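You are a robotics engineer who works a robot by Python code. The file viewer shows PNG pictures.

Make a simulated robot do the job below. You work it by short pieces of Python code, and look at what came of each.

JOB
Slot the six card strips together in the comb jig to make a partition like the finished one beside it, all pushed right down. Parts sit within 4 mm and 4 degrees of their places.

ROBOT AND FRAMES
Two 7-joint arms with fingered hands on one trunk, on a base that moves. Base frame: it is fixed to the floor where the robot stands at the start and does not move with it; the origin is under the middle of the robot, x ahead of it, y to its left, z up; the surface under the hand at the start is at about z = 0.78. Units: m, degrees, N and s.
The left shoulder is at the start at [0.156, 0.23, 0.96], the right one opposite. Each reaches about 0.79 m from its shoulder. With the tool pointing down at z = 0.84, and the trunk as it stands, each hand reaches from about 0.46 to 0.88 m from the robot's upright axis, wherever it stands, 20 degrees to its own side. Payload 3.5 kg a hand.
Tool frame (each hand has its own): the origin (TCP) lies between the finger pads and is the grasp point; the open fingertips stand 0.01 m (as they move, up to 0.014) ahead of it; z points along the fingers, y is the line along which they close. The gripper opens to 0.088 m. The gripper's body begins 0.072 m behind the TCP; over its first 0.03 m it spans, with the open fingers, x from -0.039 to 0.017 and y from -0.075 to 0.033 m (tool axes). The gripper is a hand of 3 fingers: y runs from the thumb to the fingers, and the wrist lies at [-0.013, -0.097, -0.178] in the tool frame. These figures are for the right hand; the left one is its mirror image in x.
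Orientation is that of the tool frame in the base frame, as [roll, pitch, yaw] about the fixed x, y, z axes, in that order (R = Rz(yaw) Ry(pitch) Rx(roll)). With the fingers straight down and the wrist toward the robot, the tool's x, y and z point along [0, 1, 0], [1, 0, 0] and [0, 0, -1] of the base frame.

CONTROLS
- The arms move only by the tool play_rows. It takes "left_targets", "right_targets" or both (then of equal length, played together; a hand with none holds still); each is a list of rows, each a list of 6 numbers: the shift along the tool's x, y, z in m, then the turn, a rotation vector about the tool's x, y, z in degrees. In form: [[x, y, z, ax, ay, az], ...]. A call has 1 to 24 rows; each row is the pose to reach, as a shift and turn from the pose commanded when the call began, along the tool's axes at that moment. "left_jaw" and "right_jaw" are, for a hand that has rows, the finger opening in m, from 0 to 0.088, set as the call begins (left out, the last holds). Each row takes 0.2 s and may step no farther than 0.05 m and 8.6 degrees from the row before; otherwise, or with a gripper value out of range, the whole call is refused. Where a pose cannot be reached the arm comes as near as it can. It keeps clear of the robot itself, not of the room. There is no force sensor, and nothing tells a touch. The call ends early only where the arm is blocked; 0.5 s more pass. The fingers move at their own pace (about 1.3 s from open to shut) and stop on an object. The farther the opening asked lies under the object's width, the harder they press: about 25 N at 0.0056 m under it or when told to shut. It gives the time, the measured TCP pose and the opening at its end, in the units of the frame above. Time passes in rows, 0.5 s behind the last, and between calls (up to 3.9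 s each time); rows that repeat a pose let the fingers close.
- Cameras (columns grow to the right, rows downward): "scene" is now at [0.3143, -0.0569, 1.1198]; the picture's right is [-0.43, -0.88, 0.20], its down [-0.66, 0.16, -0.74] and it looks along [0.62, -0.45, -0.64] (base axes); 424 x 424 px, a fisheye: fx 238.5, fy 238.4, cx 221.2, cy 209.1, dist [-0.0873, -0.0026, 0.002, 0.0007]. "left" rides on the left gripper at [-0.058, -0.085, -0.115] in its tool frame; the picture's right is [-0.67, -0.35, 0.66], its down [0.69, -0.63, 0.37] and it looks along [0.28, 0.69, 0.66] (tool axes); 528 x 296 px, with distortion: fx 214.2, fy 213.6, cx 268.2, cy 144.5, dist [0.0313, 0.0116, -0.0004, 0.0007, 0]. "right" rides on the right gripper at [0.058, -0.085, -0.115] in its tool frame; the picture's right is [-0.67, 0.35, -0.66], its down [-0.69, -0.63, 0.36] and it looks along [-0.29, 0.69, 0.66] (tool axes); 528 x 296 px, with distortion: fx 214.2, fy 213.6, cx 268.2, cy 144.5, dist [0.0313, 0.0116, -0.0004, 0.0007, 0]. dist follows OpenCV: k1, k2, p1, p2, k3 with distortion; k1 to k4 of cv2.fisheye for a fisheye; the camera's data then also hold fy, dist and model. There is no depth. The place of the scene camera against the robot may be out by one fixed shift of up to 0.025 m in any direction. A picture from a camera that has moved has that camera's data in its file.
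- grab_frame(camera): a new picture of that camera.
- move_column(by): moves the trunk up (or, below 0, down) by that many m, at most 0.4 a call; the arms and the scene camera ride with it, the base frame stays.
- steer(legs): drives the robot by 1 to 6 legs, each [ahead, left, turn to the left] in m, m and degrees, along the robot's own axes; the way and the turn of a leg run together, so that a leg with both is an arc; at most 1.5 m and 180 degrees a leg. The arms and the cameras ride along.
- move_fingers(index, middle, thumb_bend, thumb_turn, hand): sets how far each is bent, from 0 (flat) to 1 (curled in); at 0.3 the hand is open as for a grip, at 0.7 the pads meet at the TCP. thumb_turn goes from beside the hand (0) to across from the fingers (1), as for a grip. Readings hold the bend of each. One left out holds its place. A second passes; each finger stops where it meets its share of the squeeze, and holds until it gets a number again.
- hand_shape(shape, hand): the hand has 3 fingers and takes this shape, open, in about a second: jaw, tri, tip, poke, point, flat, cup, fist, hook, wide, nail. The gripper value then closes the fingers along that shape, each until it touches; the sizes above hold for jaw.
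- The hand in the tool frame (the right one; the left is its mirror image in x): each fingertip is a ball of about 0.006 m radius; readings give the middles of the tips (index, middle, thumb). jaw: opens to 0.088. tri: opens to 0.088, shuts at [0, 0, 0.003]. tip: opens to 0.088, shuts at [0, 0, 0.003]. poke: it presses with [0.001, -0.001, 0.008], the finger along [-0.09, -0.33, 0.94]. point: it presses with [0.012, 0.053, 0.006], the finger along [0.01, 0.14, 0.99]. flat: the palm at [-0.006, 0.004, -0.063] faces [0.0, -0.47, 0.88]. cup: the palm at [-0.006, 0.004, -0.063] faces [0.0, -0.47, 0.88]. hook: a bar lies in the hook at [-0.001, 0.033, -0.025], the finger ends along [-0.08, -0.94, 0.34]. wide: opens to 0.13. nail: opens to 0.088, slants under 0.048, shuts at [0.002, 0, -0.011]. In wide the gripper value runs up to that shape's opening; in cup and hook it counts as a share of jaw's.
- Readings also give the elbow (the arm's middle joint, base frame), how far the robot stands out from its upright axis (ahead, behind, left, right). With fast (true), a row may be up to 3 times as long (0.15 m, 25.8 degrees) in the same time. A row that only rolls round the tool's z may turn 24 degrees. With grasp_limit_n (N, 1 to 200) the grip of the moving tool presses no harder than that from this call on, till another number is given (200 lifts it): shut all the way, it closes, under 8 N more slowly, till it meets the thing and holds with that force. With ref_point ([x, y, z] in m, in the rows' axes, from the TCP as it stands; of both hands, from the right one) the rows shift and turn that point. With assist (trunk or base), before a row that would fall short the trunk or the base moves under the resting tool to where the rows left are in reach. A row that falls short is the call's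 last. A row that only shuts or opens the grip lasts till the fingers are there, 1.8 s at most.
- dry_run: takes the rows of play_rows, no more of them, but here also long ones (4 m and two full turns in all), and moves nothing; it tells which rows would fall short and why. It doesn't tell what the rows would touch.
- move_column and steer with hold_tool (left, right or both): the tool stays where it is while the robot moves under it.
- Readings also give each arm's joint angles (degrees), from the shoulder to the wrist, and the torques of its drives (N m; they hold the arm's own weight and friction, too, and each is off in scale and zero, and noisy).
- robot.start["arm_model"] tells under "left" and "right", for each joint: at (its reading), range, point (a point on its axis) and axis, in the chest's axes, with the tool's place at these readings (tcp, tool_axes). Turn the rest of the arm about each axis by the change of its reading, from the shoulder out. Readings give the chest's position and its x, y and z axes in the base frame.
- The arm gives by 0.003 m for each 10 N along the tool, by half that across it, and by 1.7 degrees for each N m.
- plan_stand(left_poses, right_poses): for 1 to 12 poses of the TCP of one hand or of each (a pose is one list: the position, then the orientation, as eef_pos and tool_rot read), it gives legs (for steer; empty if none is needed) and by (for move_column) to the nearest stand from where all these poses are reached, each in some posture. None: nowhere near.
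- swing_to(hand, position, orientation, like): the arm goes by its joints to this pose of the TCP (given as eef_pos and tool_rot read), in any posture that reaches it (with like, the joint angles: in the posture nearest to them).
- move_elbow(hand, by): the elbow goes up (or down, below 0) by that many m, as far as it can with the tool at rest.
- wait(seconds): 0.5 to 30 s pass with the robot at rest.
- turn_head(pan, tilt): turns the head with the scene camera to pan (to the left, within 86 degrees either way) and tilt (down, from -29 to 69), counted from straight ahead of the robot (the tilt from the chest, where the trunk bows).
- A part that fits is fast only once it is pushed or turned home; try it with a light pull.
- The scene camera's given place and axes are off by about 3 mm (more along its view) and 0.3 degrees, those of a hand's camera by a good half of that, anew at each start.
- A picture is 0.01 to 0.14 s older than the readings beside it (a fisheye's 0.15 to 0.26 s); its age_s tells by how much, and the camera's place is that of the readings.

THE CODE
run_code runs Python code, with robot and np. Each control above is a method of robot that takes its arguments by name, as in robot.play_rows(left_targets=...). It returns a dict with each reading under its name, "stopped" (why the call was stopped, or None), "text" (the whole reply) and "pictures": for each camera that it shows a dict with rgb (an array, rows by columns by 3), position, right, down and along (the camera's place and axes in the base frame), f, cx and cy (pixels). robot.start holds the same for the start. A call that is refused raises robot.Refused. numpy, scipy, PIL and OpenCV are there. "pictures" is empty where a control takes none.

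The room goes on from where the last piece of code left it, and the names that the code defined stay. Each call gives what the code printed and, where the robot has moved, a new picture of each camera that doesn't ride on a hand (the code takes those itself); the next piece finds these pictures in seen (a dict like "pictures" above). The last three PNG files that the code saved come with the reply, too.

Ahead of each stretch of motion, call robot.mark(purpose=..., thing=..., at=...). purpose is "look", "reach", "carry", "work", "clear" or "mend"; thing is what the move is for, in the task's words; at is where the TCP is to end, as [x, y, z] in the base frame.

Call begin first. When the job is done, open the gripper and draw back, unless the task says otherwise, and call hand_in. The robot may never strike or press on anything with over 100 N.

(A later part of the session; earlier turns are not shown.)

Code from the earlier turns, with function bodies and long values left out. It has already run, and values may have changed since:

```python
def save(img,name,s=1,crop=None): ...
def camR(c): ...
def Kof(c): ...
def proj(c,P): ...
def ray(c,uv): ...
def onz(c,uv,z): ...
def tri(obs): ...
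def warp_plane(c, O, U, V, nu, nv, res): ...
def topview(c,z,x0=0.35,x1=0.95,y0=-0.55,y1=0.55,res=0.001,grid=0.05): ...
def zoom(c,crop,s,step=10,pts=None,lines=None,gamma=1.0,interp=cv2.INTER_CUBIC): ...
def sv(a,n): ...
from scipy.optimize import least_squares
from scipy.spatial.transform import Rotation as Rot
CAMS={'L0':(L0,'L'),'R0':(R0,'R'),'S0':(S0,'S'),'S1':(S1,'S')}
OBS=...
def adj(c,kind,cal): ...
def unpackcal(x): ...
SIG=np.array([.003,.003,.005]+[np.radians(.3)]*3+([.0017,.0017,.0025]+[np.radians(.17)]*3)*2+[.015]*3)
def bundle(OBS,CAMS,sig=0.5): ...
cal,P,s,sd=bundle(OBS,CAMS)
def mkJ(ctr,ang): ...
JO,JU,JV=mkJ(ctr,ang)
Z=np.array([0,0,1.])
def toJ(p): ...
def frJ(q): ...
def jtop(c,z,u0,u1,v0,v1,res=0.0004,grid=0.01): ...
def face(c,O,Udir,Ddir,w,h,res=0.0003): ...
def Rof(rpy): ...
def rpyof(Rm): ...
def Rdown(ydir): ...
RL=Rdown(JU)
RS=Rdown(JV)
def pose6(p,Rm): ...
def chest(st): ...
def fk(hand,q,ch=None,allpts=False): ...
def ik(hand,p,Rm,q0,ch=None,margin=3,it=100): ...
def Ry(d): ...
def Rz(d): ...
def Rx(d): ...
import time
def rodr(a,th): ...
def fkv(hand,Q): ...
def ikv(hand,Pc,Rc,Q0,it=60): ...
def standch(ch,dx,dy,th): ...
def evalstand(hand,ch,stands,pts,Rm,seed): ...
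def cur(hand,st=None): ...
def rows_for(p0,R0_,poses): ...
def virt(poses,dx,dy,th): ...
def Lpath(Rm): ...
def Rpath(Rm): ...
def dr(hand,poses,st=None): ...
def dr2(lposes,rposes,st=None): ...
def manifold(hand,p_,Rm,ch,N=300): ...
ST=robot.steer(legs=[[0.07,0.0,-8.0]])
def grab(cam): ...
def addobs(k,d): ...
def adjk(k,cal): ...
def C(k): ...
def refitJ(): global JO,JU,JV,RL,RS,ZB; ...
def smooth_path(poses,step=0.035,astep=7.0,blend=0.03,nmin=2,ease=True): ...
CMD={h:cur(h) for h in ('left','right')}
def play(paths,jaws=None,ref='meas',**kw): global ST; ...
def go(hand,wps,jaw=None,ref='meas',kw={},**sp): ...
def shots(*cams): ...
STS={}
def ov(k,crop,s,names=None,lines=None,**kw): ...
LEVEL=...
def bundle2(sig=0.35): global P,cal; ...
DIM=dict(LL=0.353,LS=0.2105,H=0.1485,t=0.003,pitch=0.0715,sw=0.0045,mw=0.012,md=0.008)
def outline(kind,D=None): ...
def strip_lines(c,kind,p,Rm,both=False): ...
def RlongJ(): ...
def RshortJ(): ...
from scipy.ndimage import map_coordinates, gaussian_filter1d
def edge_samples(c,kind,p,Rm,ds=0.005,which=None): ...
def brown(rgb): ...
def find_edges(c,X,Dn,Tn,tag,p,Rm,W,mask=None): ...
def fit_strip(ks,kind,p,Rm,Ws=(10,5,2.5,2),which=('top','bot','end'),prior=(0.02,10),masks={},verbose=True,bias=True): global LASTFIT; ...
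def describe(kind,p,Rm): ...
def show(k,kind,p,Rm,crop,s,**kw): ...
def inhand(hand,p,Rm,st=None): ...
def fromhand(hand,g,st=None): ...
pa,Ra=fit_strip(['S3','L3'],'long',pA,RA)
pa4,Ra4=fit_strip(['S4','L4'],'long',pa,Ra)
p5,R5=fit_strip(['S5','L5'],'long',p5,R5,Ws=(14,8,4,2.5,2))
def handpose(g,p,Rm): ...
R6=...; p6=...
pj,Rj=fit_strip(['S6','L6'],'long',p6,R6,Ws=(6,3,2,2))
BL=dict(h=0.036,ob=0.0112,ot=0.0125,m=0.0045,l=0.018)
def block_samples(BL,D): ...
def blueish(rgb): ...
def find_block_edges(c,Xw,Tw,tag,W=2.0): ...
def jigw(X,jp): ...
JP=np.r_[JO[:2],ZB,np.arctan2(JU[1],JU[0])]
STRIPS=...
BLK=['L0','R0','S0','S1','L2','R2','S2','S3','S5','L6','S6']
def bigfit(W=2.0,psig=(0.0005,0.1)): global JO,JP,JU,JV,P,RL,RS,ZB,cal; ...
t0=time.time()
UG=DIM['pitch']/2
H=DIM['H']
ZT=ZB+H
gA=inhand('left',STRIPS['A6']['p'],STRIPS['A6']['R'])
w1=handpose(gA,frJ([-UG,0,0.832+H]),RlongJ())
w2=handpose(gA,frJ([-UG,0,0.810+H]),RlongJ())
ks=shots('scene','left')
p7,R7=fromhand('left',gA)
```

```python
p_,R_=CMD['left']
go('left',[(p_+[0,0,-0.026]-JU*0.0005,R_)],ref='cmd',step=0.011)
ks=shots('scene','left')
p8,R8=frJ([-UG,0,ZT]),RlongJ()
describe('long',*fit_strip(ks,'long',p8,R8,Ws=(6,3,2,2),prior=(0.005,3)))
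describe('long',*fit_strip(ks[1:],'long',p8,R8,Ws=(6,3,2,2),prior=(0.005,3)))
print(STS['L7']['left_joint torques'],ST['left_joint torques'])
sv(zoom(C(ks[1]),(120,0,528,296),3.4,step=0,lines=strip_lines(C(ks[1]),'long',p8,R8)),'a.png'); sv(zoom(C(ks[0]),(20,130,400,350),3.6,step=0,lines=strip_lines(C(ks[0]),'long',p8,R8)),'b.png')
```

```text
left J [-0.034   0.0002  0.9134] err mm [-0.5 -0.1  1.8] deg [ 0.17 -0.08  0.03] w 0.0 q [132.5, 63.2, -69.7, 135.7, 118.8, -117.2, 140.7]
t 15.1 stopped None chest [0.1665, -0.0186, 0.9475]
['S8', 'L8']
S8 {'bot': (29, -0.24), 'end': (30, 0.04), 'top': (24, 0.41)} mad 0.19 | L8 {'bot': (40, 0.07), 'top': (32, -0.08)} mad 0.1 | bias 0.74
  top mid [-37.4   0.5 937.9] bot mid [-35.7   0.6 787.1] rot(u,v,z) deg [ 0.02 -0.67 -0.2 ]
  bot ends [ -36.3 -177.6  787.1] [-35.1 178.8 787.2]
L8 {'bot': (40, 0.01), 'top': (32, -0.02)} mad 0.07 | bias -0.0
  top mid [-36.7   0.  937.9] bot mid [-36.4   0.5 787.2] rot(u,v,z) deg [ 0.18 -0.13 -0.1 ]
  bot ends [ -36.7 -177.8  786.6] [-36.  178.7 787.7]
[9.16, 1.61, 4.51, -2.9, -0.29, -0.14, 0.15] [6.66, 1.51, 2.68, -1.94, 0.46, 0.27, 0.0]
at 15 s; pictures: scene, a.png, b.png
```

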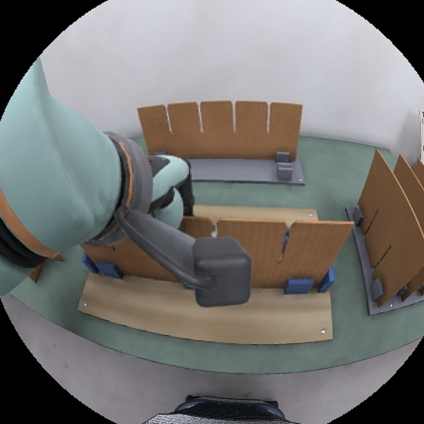

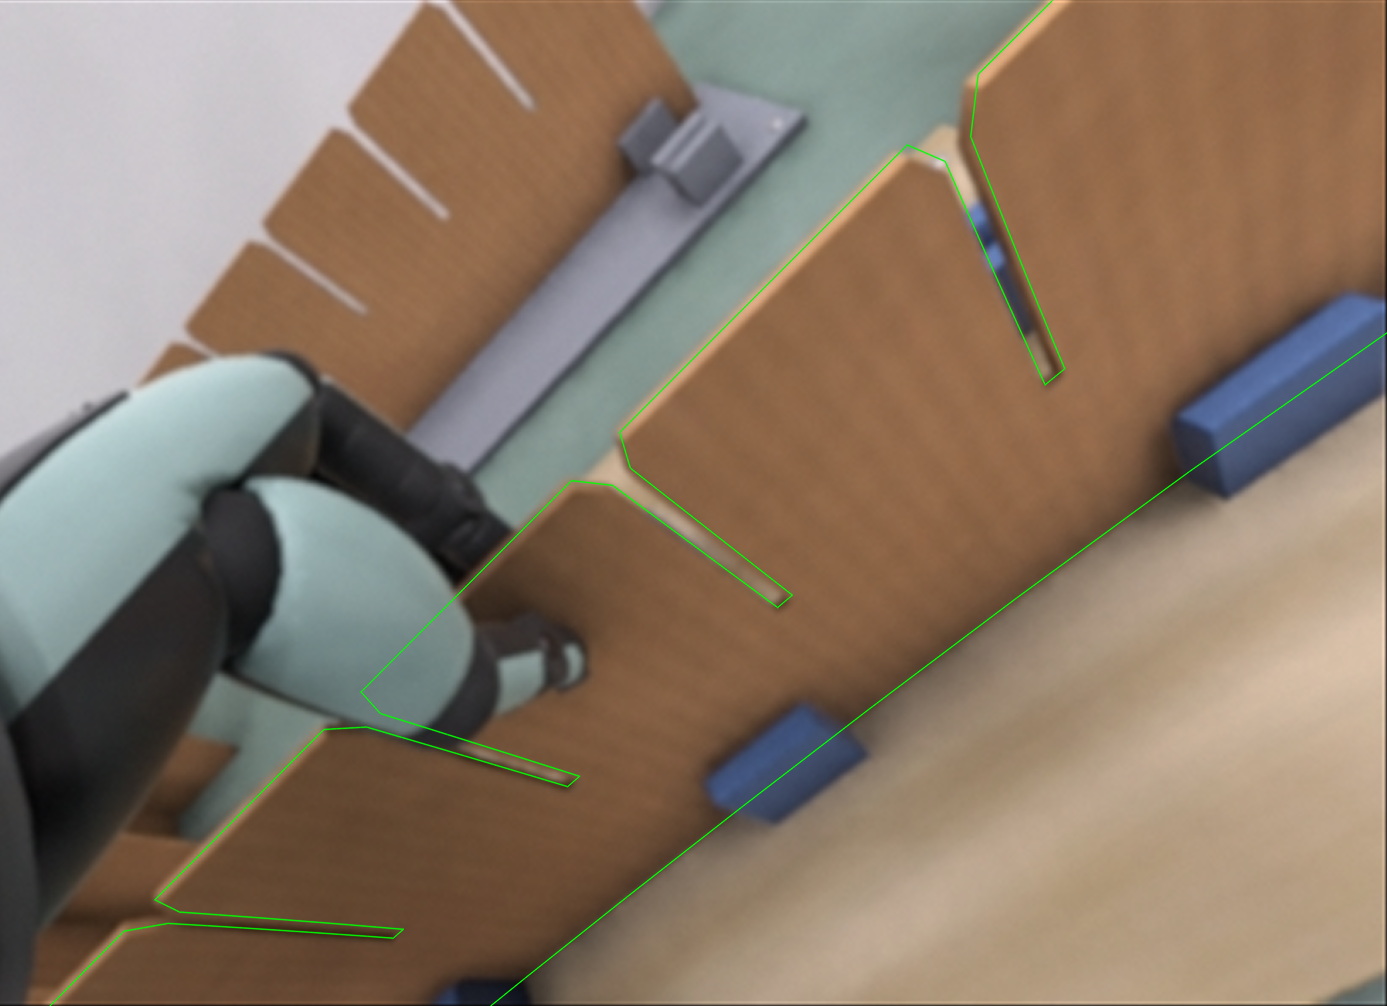

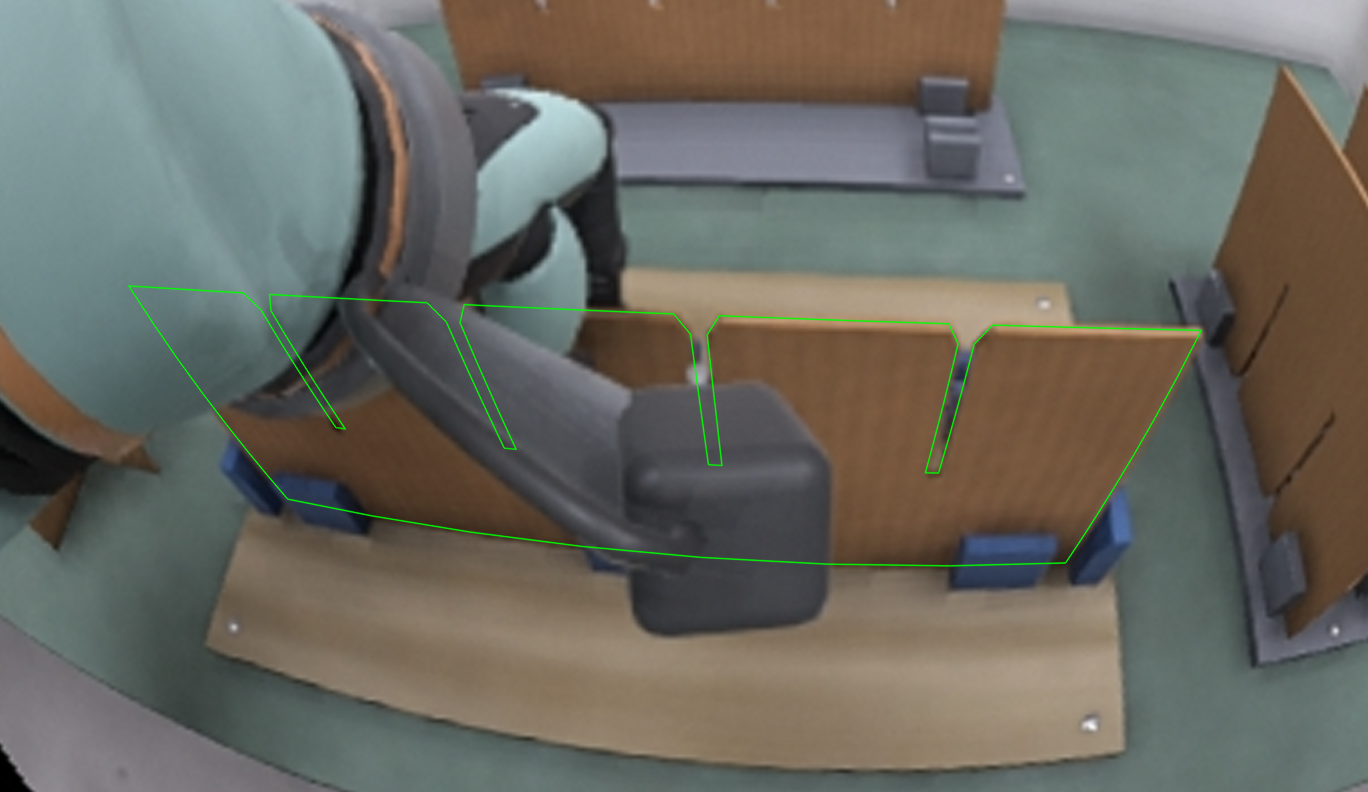

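```python
pB=(P['B_tl']+P['B_tr'])/2; RB=RlongJ()@Rx(1.7)
pB,RB=fit_strip(['S7','L7','L6'],'long',pB,RB,Ws=(3,2,2),prior=(0.003,1)); describe('long',pB,RB)
gA8=inhand('left',*fit_strip(['L8'],'long',p8,R8,Ws=(3,2,2),prior=(0.005,3)))
rv=Rot.from_matrix(gA8[1]@(RL.T@RlongJ()).T).as_rotvec(); print('strip vs tool',gA8[0],np.degrees(rv))
rv[1]=0
gN=(np.array([0,0.0015,-0.023]),Rot.from_rotvec(rv).as_matrix()@(RL.T@RlongJ()))
graspB=handpose(gN,pB,RB); print(toJ(graspB[0]))
hovB=(graspB[0]+[0,0,0.05],graspB[1])
p_,R_=CMD['left']
up=(p_+[0,0,0.06],R_); over=(frJ([0.12,0,0.99]),graspB[1])
print(dr('left',[up,over,hovB,graspB]))
robot.mark(purpose='clear',thing='first long card strip',at=[float(x) for x in up[0]])
play({'left':[(p_+[0,0,0.0015],R_)]},{'left':0.03},ref='cmd')
robot.mark(purpose='reach',thing='second long card strip',at=[float(x) for x in graspB[0]])
go('left',[up,over,hovB],ref='cmd',step=0.04,blend=0.025)
ks=shots('scene','left')
pB,RB=fit_strip(ks,'long',pB,RB,Ws=(4,2,2),prior=(0.003,1)); describe('long',pB,RB)
pA1,RA1=fit_strip(ks[:1],'long',p8,R8,Ws=(4,2,2),prior=(0.002,1)); describe('long',pA1,RA1)
sv(show(ks[1],'long',pB,RB,(120,0,528,296),3.4),'a.png'); sv(show(ks[0],'long',pA1,RA1,(20,30,400,350),3.6),'b.png')
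```

```text
S7 {'bot': (39, 0.06), 'end': (35, -0.22), 'top': (55, 0.1)} mad 0.13 | L7 {'end': (11, 0.78), 'top': (32, -0.19)} mad 0.29 | L6 {'bot': (41, -0.17), 'end': (20, 0.11), 'top': (4, 0.97)} mad 0.17 | bias -1.41
  top mid [271.5  -1.7 941.2] bot mid [268.4  -0.2 790.5] rot(u,v,z) deg [0.58 1.16 1.42]
  bot ends [ 272.8 -178.4  788.6] [264.  177.9 792.3]
L8 {'bot': (40, 0.01), 'top': (32, -0.02)} mad 0.07 | bias -0.0
strip vs tool [-0.0008 -0.0006 -0.0247] [ 4.8594  1.2563 -1.7505]
[ 0.2714 -0.0014  0.9181]
OK
left J [-0.0336  0.0002  0.9132] err mm [-0.1 -0.2  0.1] deg [0.28 0.21 0.02] w 0.0015 q [132.5, 63.2, -69.7, 135.6, 118.9, -117.2, 140.6]
t 15.8 stopped None chest [0.167, -0.0177, 0.9473]
left J [ 0.2714 -0.0026  0.9668] err mm [-0.1 -1.2 -1.3] deg [ 0.17  0.08 -0.26] w 0.0301 q [125.2, 35.3, -58.1, 49.9, 90.9, -99.8, 70.4]
t 18.6 stopped None chest [0.169, -0.018, 0.9446]
['S9', 'L9']
S9 {'bot': (51, 0.07), 'end': (57, -0.37), 'top': (57, 0.18)} mad 0.18 | L9 {'bot': (52, 0.03), 'end': (13, -0.2), 'top': (47, -0.05)} mad 0.08 | bias -0.0
  top mid [278.6   0.4 935.8] bot mid [282.5   0.1 785.1] rot(u,v,z) deg [-0.1  -1.49 -0.11]
  bot ends [ 282.2 -178.1  785.4] [282.8 178.3 784.8]
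S9 {'bot': (40, 0.01), 'end': (41, 0.0), 'top': (47, -0.02)} mad 0.12 | bias -0.0
  top mid [-36.8  -0.1 937.7] bot mid [-36.7  -0.1 786.9] rot(u,v,z) deg [ 0.01 -0.05 -0.01]
  bot ends [ -36.7 -178.3  786.9] [-36.7 178.2 786.9]
at 19 s; pictures: scene, a.png, b.png
```

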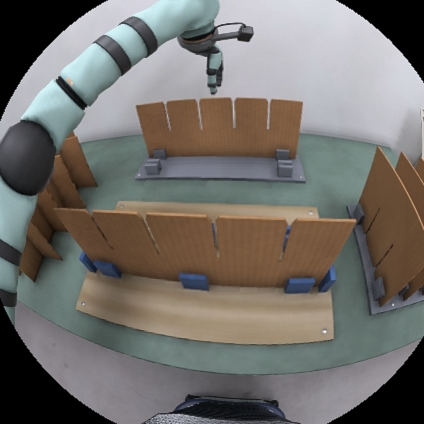

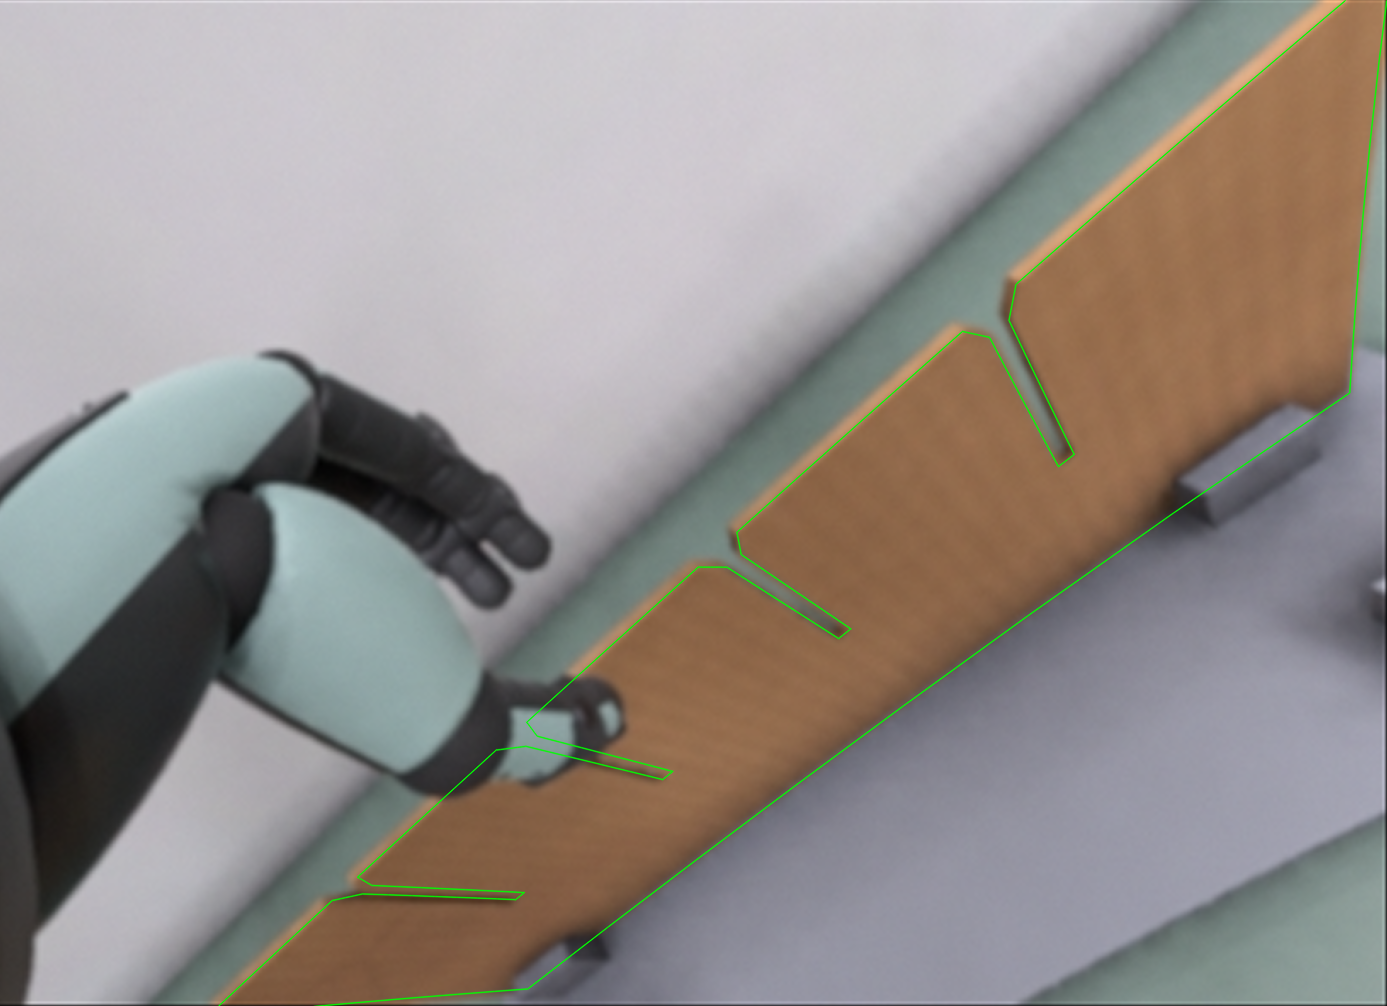

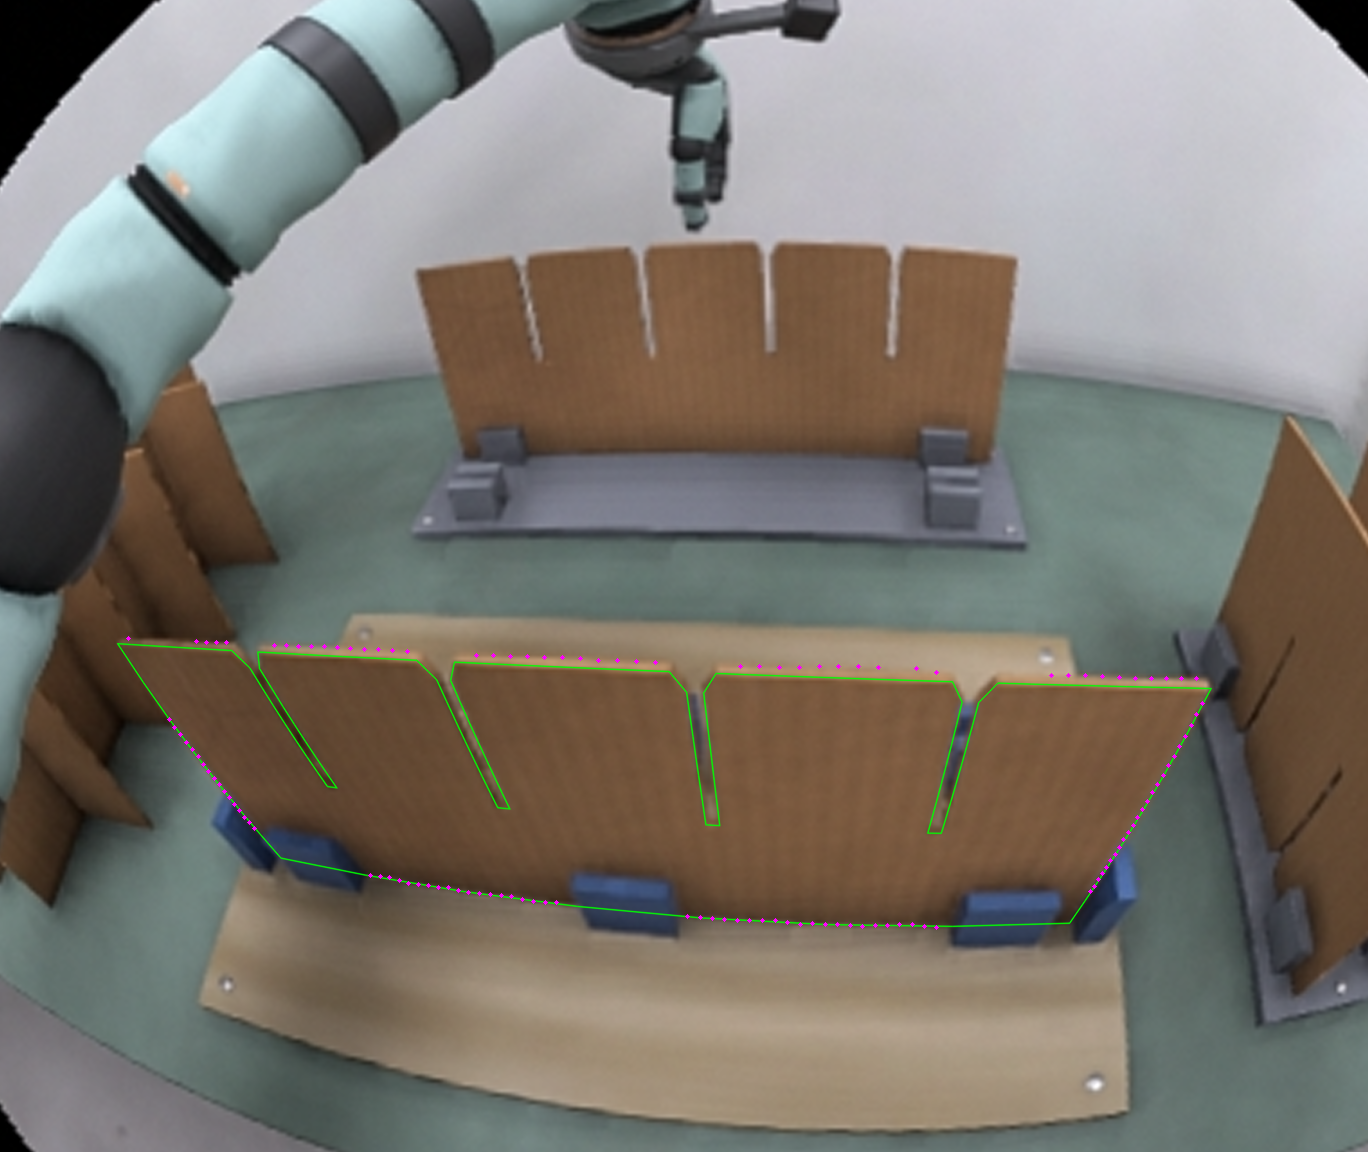

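```python
RB=Rot.from_rotvec(JV*np.radians(-1.4)).as_matrix()@RlongJ()
graspB=handpose(gN,pB,RB); print(toJ(graspB[0]))
robot.mark(purpose='reach',thing='second long card strip',at=[float(x) for x in graspB[0]])
go('left',[(graspB[0]+[0,0,0.022],graspB[1]),graspB],step=0.025)
play({'left':[CMD['left']]},{'left':0.0},ref='cmd')
print(ST['left_fingertips'],ST['left_bend'])
ks=shots('scene','left')
pB2,RB2=fit_strip(ks,'long',pB,RB,Ws=(6,3,2,2),prior=(0.003,1)); describe('long',pB2,RB2)
sv(show(ks[1],'long',pB2,RB2,(120,0,528,296),3.4),'a.png')
```

```text
[0.2796 0.0004 0.9128]
left J [0.2794 0.0013 0.9144] err mm [-0.2  0.9  1.6] deg [ 0.08 -0.24  0.24] w 0.0301 q [118.0, 38.4, -59.1, 59.2, 84.2, -92.6, 72.8]
t 19.8 stopped None chest [0.1691, -0.0179, 0.9446]
left J [0.2795 0.0013 0.9143] err mm [-0.1  0.9  1.5] deg [ 0.08 -0.04  0.34] w 0.0 q [118.1, 38.3, -59.1, 59.1, 84.3, -92.6, 72.7]
t 21.3 stopped None chest [0.1691, -0.018, 0.9445]
[[-0.004, 0.0037, 0.0031], [0.0084, 0.0044, 0.0032], [0.0001, -0.0063, 0.0033]] [0.71, 0.7, 0.7, 1.0]
['S10', 'L10']
S10 {'bot': (51, 0.1), 'end': (57, -0.3), 'top': (53, 0.28)} mad 0.28 | L10 {'bot': (52, 0.03), 'top': (34, -0.09)} mad 0.11 | bias 0.0
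  top mid [280.7   0.8 935.6] bot mid [282.4   0.6 784.8] rot(u,v,z) deg [-0.06 -0.66  0.07]
  bot ends [ 282.6 -177.6  785. ] [282.2 178.9 784.6]
at 21 s; pictures: scene, a.png
```

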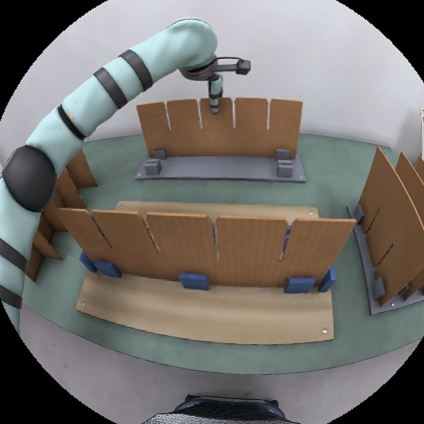

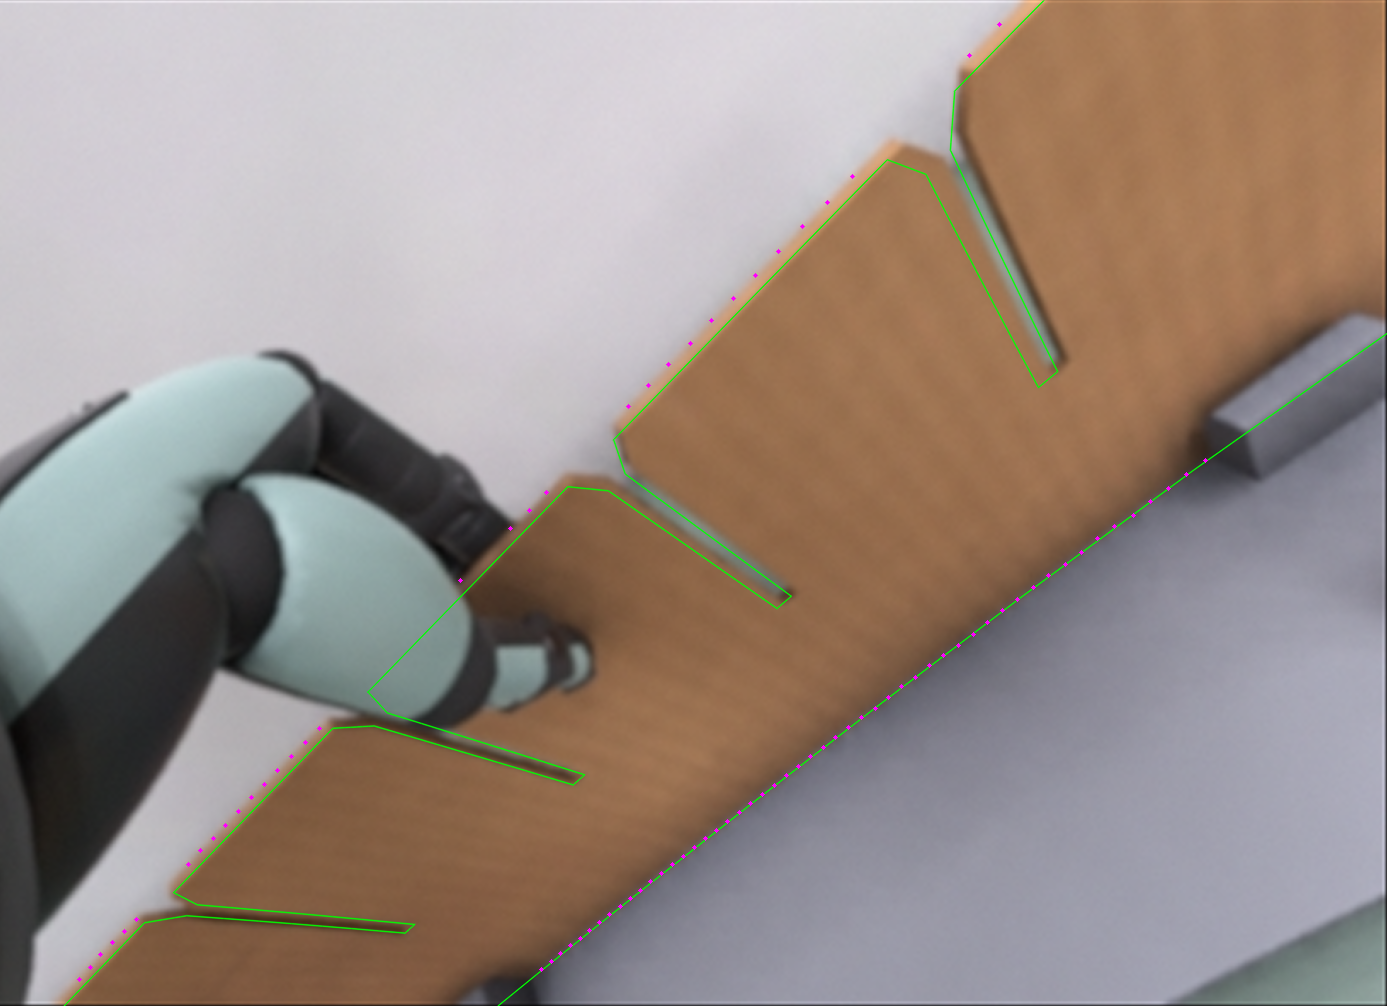

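```python
def pinch_pt(hand,st=None):
    st=st or ST; t=np.array(st[hand+'_fingertips']); tp,tR=cur(hand,st)
    return tp+tR@((t[0]+t[1])/4+t[2]/2)
def fit_strip(ks,kind,p,Rm,Ws=(10,5,2.5,2),which=('top','bot','end','slot'),prior=(0.02,10),masks={},verbose=True,pinch=None,pts=[]):
    p0,R0_=p.copy(),Rm.copy()
    for W in Ws:
        data=[]
        for k in ks:
            c=C(k); X,Dn,Tn,tag=edge_samples(c,kind,p,Rm,which=which); f=find_edges(c,X,Dn,Tn,tag,p,Rm,W,masks.get(k))
            if f: data.append((k,c,X[[a[0] for a in f]],np.array([a[1] for a in f]),np.array([a[2] for a in f]),tag[[a[0] for a in f]]))
        def res(x):
            pp=p+x[:3]; RR=Rot.from_rotvec(x[3:6]).as_matrix()@Rm
            r_=[(((proj(c,pp+X@RR.T)-q)*n_).sum(1)+(0 if k[0]=='S' else 0.2))/0.4 for k,c,X,q,n_,tg in data]
            ex=[[((pinch-pp)@RR[:,1])/0.00015]] if pinch is not None else []
            ex+=[(proj(C(k),pp+RR@np.array(X))[0]-uv)/0.15 for k,X,uv in pts]
            return np.concatenate(r_+[(pp-p0)/prior[0],Rot.from_matrix(RR@R0_.T).as_rotvec()/np.radians(prior[1])]+ex)
        s=least_squares(res,np.zeros(6),loss='cauchy',f_scale=max(1,W/2),x_scale=[1e-3]*3+[1e-2]*3)
        p=p+s.x[:3]; Rm=Rot.from_rotvec(s.x[3:6]).as_matrix()@Rm
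    global LASTFIT; LASTFIT={d[0]:d[3] for d in data}
    if verbose:
        i=0
        for d in data:
            r_=s.fun[i:i+len(d[2])]*0.4; i+=len(r_)
            print(d[0],{tg:(int((d[5]==tg).sum()),round(float(np.median(r_[d[5]==tg])),2)) for tg in map(str,set(d[5]))},'mad',round(float(np.median(np.abs(r_))),2),end=' | ')
        print('' if pinch is None else 'pinch off %.1f mm'%(((pinch-p)@Rm[:,1])*1000))
    return p,Rm
pB2,RB2=fit_strip(['L10'],'long',pB2,RB2,Ws=(8,5,3,2,2),prior=(0.005,2),pinch=pinch_pt('left')); describe('long',pB2,RB2)
gB=inhand('left',pB2,RB2); print(gB[0])
p_,R_=CMD['left']
tgt=handpose(gB,frJ([UG+0.003,0,0.843+H]),RlongJ()); mid=handpose(gB,frJ([0.12,0,0.856+H]),RlongJ()); up=(p_+[0,0,0.066],R_)
d=dr('left',[up,mid,tgt]); print(d)
robot.mark(purpose='carry',thing='second long card strip',at=[float(x) for x in handpose(gB,frJ([UG,0,ZT]),RlongJ())[0]])
if d=='OK':
    go('left',[up,mid,tgt],ref='cmd',step=0.033,blend=0.025)
    ks=shots('scene','left'); print(ST['left_fingertips'])
    p6,R6=fromhand('left',gB); describe('long',p6,R6)
    pl,Rl=fit_strip(ks[1:],'long',p6,R6,Ws=(14,8,4,2,2),prior=(0.005,5),pinch=pinch_pt('left')); describe('long',pl,Rl)
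    sv(show(ks[1],'long',pl,Rl,(120,0,528,296),3.4),'a.png'); sv(show(ks[0],'long',pl,Rl,(20,60,400,350),3.6),'b.png')
```

```text
L10 {'slot': (57, -0.12), 'bot': (52, 0.02), 'top': (32, 0.02)} mad 0.1 | pinch off 0.1 mm
  top mid [278.2  -1.1 937.5] bot mid [281.8  -1.6 786.7] rot(u,v,z) deg [-0.2  -1.36 -0.03]
  bot ends [ 281.7 -179.9  787.3] [281.9 176.6 786.1]
[-0.0024  0.0014 -0.0232]
OK
left J [0.0398 0.0029 0.9726] err mm [0.2 0.4 2. ] deg [0.23 0.03 0.38] w 0.0 q [130.8, 61.1, -65.2, 116.4, 118.9, -120.1, 123.6]
t 24.2 stopped None chest [0.166, -0.019, 0.9502]
['S11', 'L11']
[[-0.004, 0.0037, 0.0031], [0.0094, 0.0022, 0.0025], [-0.0004, -0.0062, 0.0013]]
  top mid [ 39.2   0.3 995.8] bot mid [ 39.1   1.  845. ] rot(u,v,z) deg [0.23 0.03 0.38]
  bot ends [  40.3 -177.3  844.3] [ 37.9 179.2 845.7]
L11 {'slot': (62, -0.04), 'bot': (54, -0.0), 'top': (31, -0.05)} mad 0.09 | pinch off 1.2 mm
  top mid [ 40.2   0.9 995.9] bot mid [ 37.1   1.5 845.2] rot(u,v,z) deg [0.23 1.2  1.67]
  bot ends [  42.2 -176.7  844.4] [ 31.9 179.6 845.9]
at 24 s; pictures: scene, a.png, b.png
```

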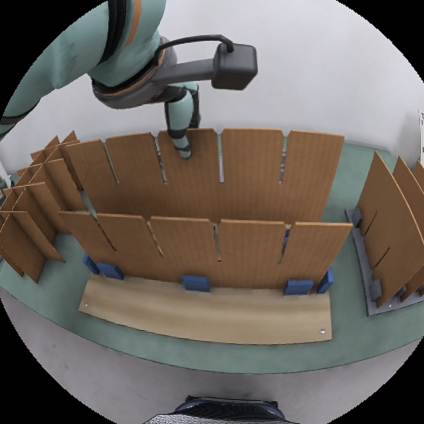

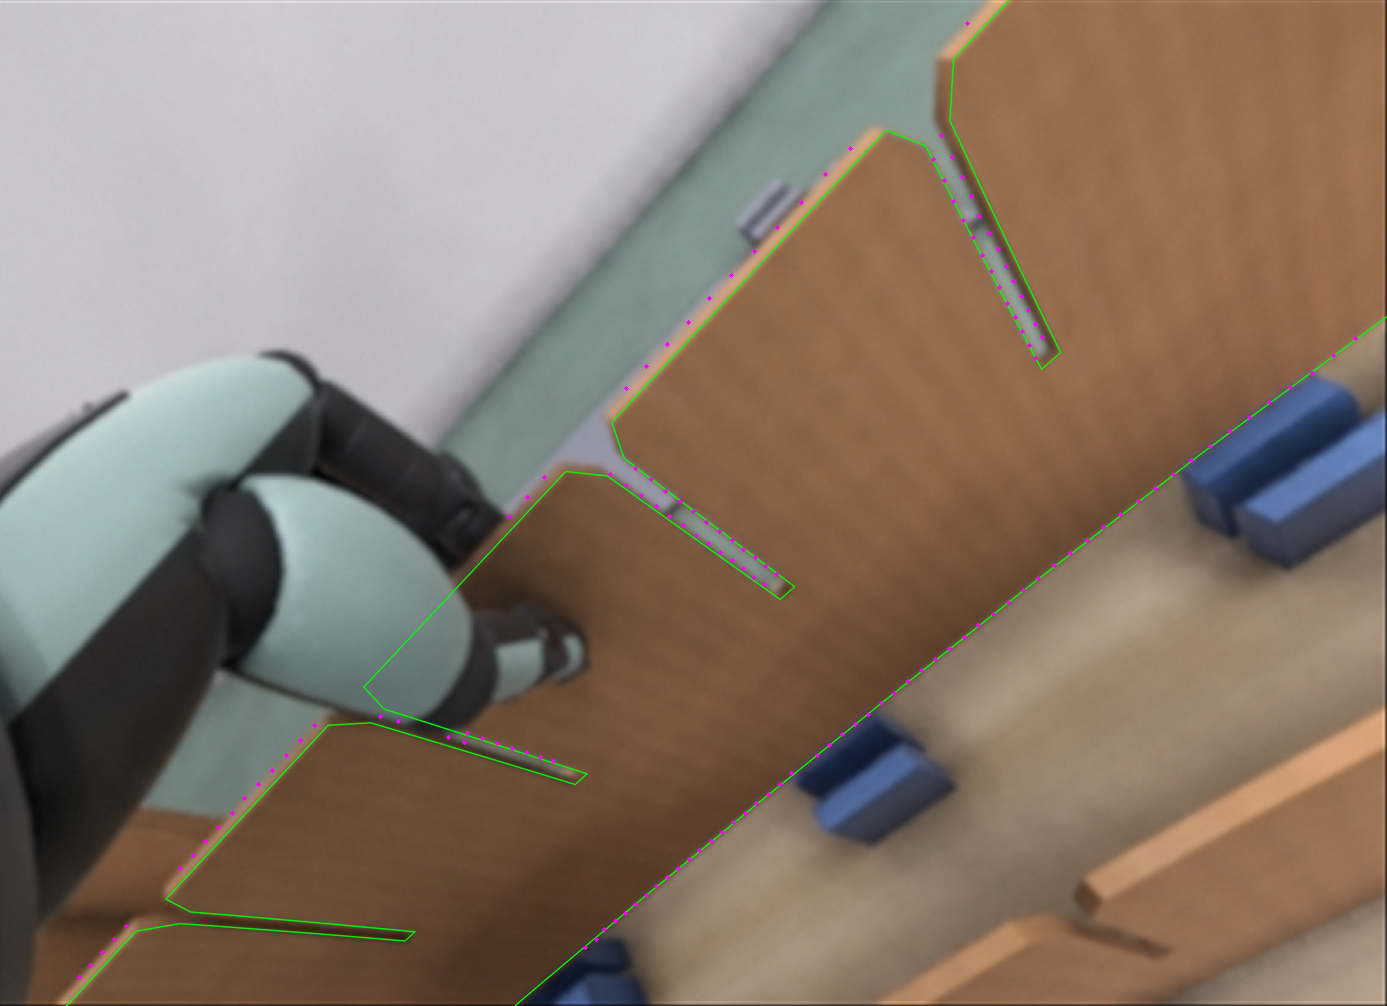

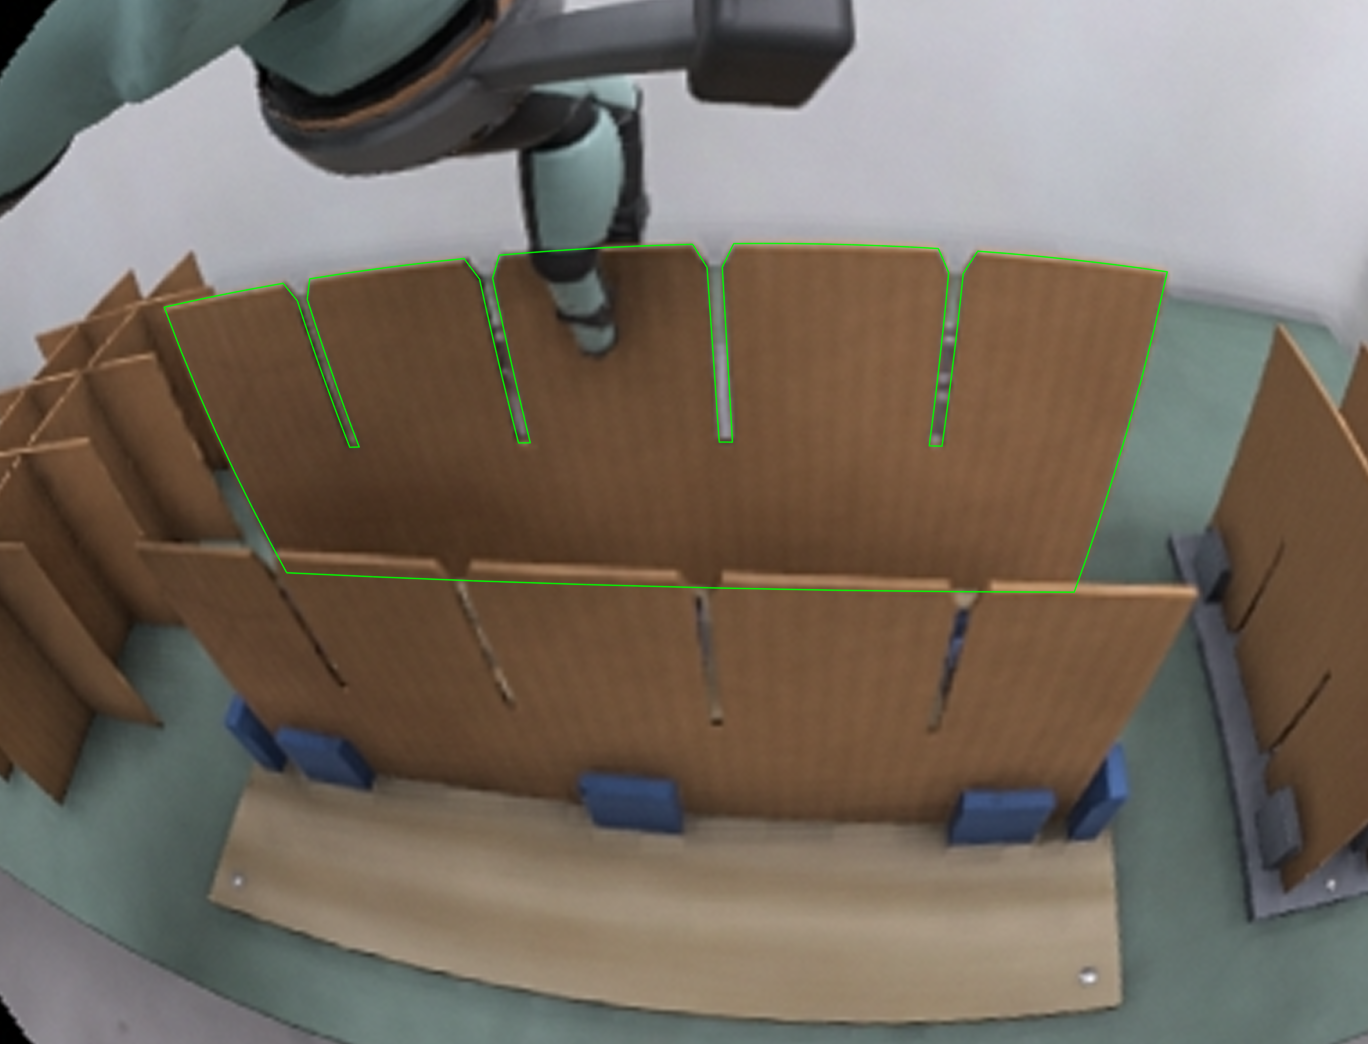

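```python
FIXED={'A':('long',frJ([-UG-0.0003,0,ZT-0.0005]),RlongJ())}
def localfix(k,fixed=(),blocks=True,Ws=(4,2.5,1.5),masks={},psig=(0.0012,0.2),which=('top','bot','end','slot')):
    cal['pic'].setdefault(k,np.zeros(6))
    for W in Ws:
        c=C(k); Xs=[];qs=[];ns=[];bs=[]; info={}
        if blocks:
            Xb,Tb,tb=block_samples(BL,DIM); Xw=jigw(Xb,JP); f=find_block_edges(c,Xw,Tb@Rz(np.degrees(JP[3])).T,tb,W); info['blocks']=len(f)
            for i,q,n_ in f: Xs.append(Xw[i]); qs.append(q); ns.append(n_); bs.append(0)
        for n in fixed:
            kind,p_,Rm=FIXED[n]; X,Dn,Tn,tag=edge_samples(c,kind,p_,Rm,which=which); f=find_edges(c,X,Dn,Tn,tag,p_,Rm,W,masks.get(n)); info[n]=len(f)
            for i,q,n_ in f: Xs.append(p_+Rm@X[i]); qs.append(q); ns.append(n_); bs.append(0 if k[0]=='S' else 0.2)
        Xs,qs,ns,bs=map(np.array,(Xs,qs,ns,bs))
        def res(x):
            cc=dict(cal); cc['pic']={k:x}
            return np.r_[(((proj(adjk(k,cc),Xs)-qs)*ns).sum(1)+bs)/0.6,x[:3]/psig[0],x[3:]/np.radians(psig[1])]
        s=least_squares(res,cal['pic'][k],loss='cauchy',f_scale=max(1,W/2),x_scale=1e-3); cal['pic'][k]=s.x
    global LASTFIX; LASTFIX=qs
    print(k,info,'fix mm',np.round(np.array([JU,JV,Z])@s.x[:3]*1000,1),'deg',np.round(np.degrees(np.array([JU,JV,Z])@s.x[3:]),2),'mad',round(float(np.median(np.abs(s.fun[:-6])))*0.6,2))
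def pinch_fix(hand,k):
    X=pinch_pt(hand,STS[k]); e=cal['pic'].get(k,np.zeros(6)); c0=C(k)['position']-e[:3]
    return c0+e[:3]+Rot.from_rotvec(e[3:]).as_matrix()@(X-c0)
def moved(hand,pose_now,pose_to,base=None):
    """hand pose that takes the held strip from pose_now to pose_to"""
    tp,tR=base or cur(hand); D=pose_to[1]@pose_now[1].T
    return pose_to[0]+D@(tp-pose_now[0]),D@tR
localfix('L11'); localfix('S11',fixed=['A'])
pl,Rl=fit_strip(['L11'],'long',pl,Rl,Ws=(4,2,2),prior=(0.005,5),pinch=pinch_fix('left','L11')); describe('long',pl,Rl)
ps,Rs_=fit_strip(['S11'],'long',pl,Rl,Ws=(3,2,2),prior=(0.005,5),which=('top','end','slot')); describe('long',ps,Rs_)
pj,Rj=fit_strip(['L11','S11'],'long',pl,Rl,Ws=(3,2,2),prior=(0.005,5)); describe('long',pj,Rj)
sv(np.vstack([jtop(C(k),ZB+BL['h'],-0.075,0.075,-0.22,0.22,0.00033) for k in ('L2','L11')]),'a.png')
```

```text
L11 {'blocks': 26} fix mm [-0.5 -0.2  0.4] deg [-0.06  0.03  0.12] mad 0.18
S11 {'blocks': 19, 'A': 159} fix mm [1.2 0.1 0.7] deg [-0.01  0.14  0.04] mad 0.18
L11 {'slot': (62, -0.04), 'bot': (54, -0.0), 'top': (31, -0.05)} mad 0.09 | pinch off 1.2 mm
  top mid [ 39.6   0.8 996.2] bot mid [ 36.3   1.2 845.5] rot(u,v,z) deg [0.17 1.23 1.79]
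  bot ends [  41.9 -176.9  844.9] [ 30.8 179.4 846.1]
S11 {'slot': (87, -0.02), 'end': (40, 0.03), 'top': (50, -0.0)} mad 0.19 | 
  top mid [ 39.8   1.  994.3] bot mid [ 37.2   1.7 843.6] rot(u,v,z) deg [0.31 0.99 1.93]
  bot ends [  43.1 -176.4  842.6] [ 31.2 179.9 844.6]
L11 {'slot': (60, -0.02), 'bot': (54, 0.01), 'top': (17, 0.86)} mad 0.13 | S11 {'slot': (87, 0.06), 'bot': (3, 1.42), 'end': (40, 0.23), 'top': (48, -0.1)} mad 0.27 | 
  top mid [ 39.2   0.8 994.4] bot mid [ 37.    1.5 843.7] rot(u,v,z) deg [0.28 0.81 1.87]
  bot ends [  42.8 -176.6  842.8] [ 31.2 179.6 844.6]
at 24 s; pictures: a.png
```

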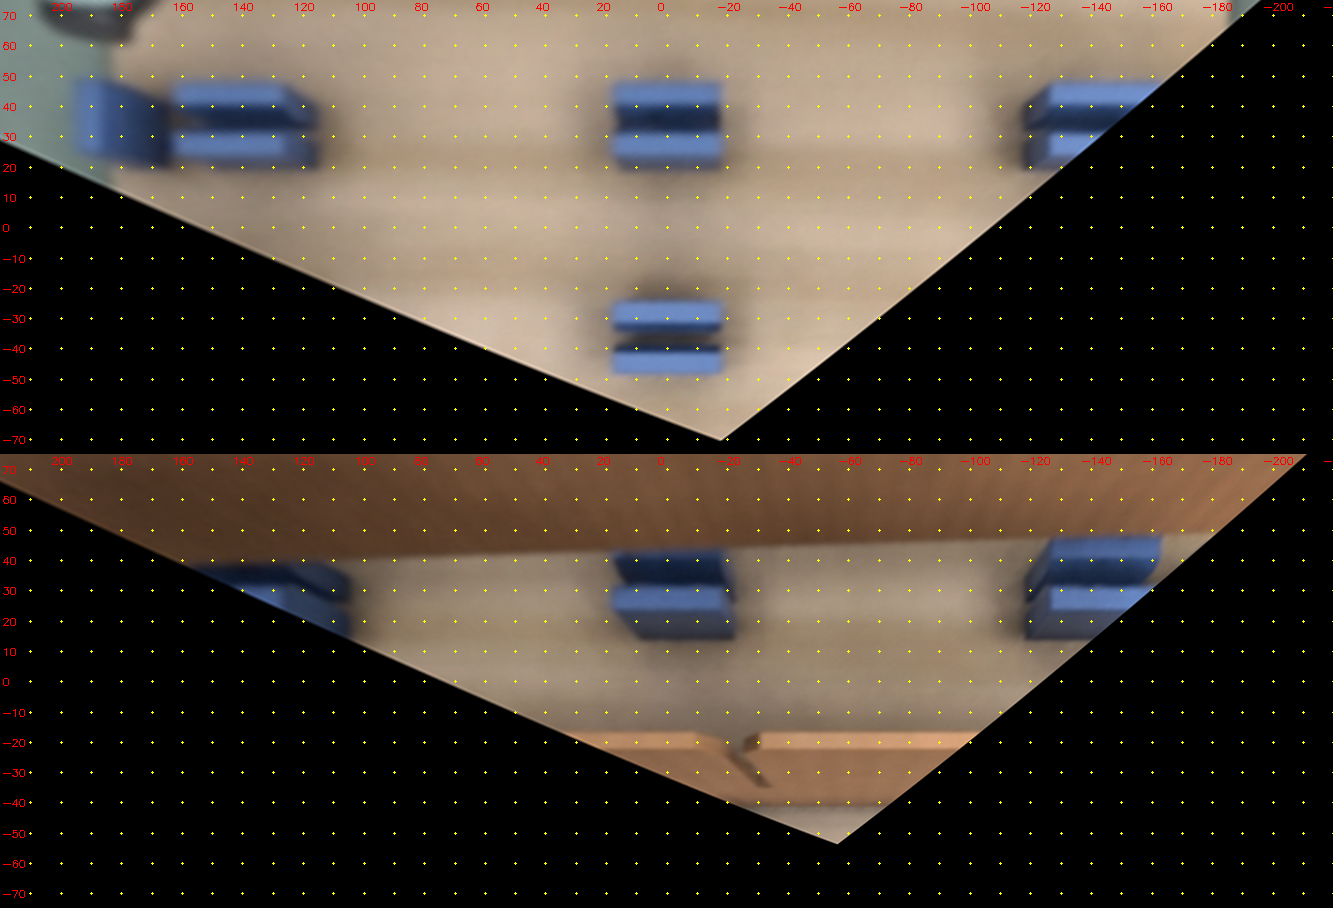

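```python
now=((pl+ps)/2,Rot.from_matrix([Rl,Rs_]).mean().as_matrix())
tg=moved('left',now,(frJ([UG,0,0.832+H]),RlongJ()))
go('left',[tg],step=0.008,astep=1.5,ease=False)
ks=shots('scene','left')
localfix(ks[1]); localfix(ks[0],fixed=['A'])
p6,R6=frJ([UG,0,0.832+H]),RlongJ()
pl,Rl=fit_strip([ks[1]],'long',p6,R6,Ws=(6,4,2,2),prior=(0.005,5),pinch=pinch_fix('left',ks[1])); describe('long',pl,Rl)
ps,Rs_=fit_strip([ks[0]],'long',pl,Rl,Ws=(3,2,2),prior=(0.005,5),which=('top','end','slot')); describe('long',ps,Rs_)
sv(jtop(C(ks[1]),ZB+BL['h'],-0.075,0.075,-0.22,0.22,0.00033),'a.png')
```

```text
left J [0.036  0.0005 0.9584] err mm [-0.7 -1.5 -1.7] deg [-0.09  0.12 -0.15] w 0.0 q [128.5, 61.6, -64.4, 119.6, 115.8, -118.2, 123.2]
t 25.0 stopped None chest [0.166, -0.0189, 0.9503]
['S12', 'L12']
L12 {'blocks': 19} fix mm [-0.8  0.1 -0.1] deg [-0.    0.09  0.06] mad 0.05
S12 {'blocks': 21, 'A': 151} fix mm [1.2 0.1 0.8] deg [-0.01  0.15  0.03] mad 0.19
L12 {'slot': (62, -0.0), 'bot': (43, 0.01), 'top': (31, -0.01)} mad 0.08 | pinch off 1.7 mm
  top mid [ 35.5  -0.2 983.6] bot mid [ 34.7  -0.3 832.8] rot(u,v,z) deg [-0.04  0.28 -0.07]
  bot ends [  34.5 -178.5  832.9] [ 34.9 177.9 832.7]
S12 {'slot': (82, 0.04), 'end': (36, 0.03), 'top': (50, -0.01)} mad 0.12 | 
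  top mid [ 36.1  -0.1 982.1] bot mid [ 35.7  -0.1 831.3] rot(u,v,z) deg [0.01 0.16 0.2 ]
  bot ends [  36.3 -178.3  831.3] [ 35.  178.1 831.3]
at 25 s; pictures: scene, a.png
```

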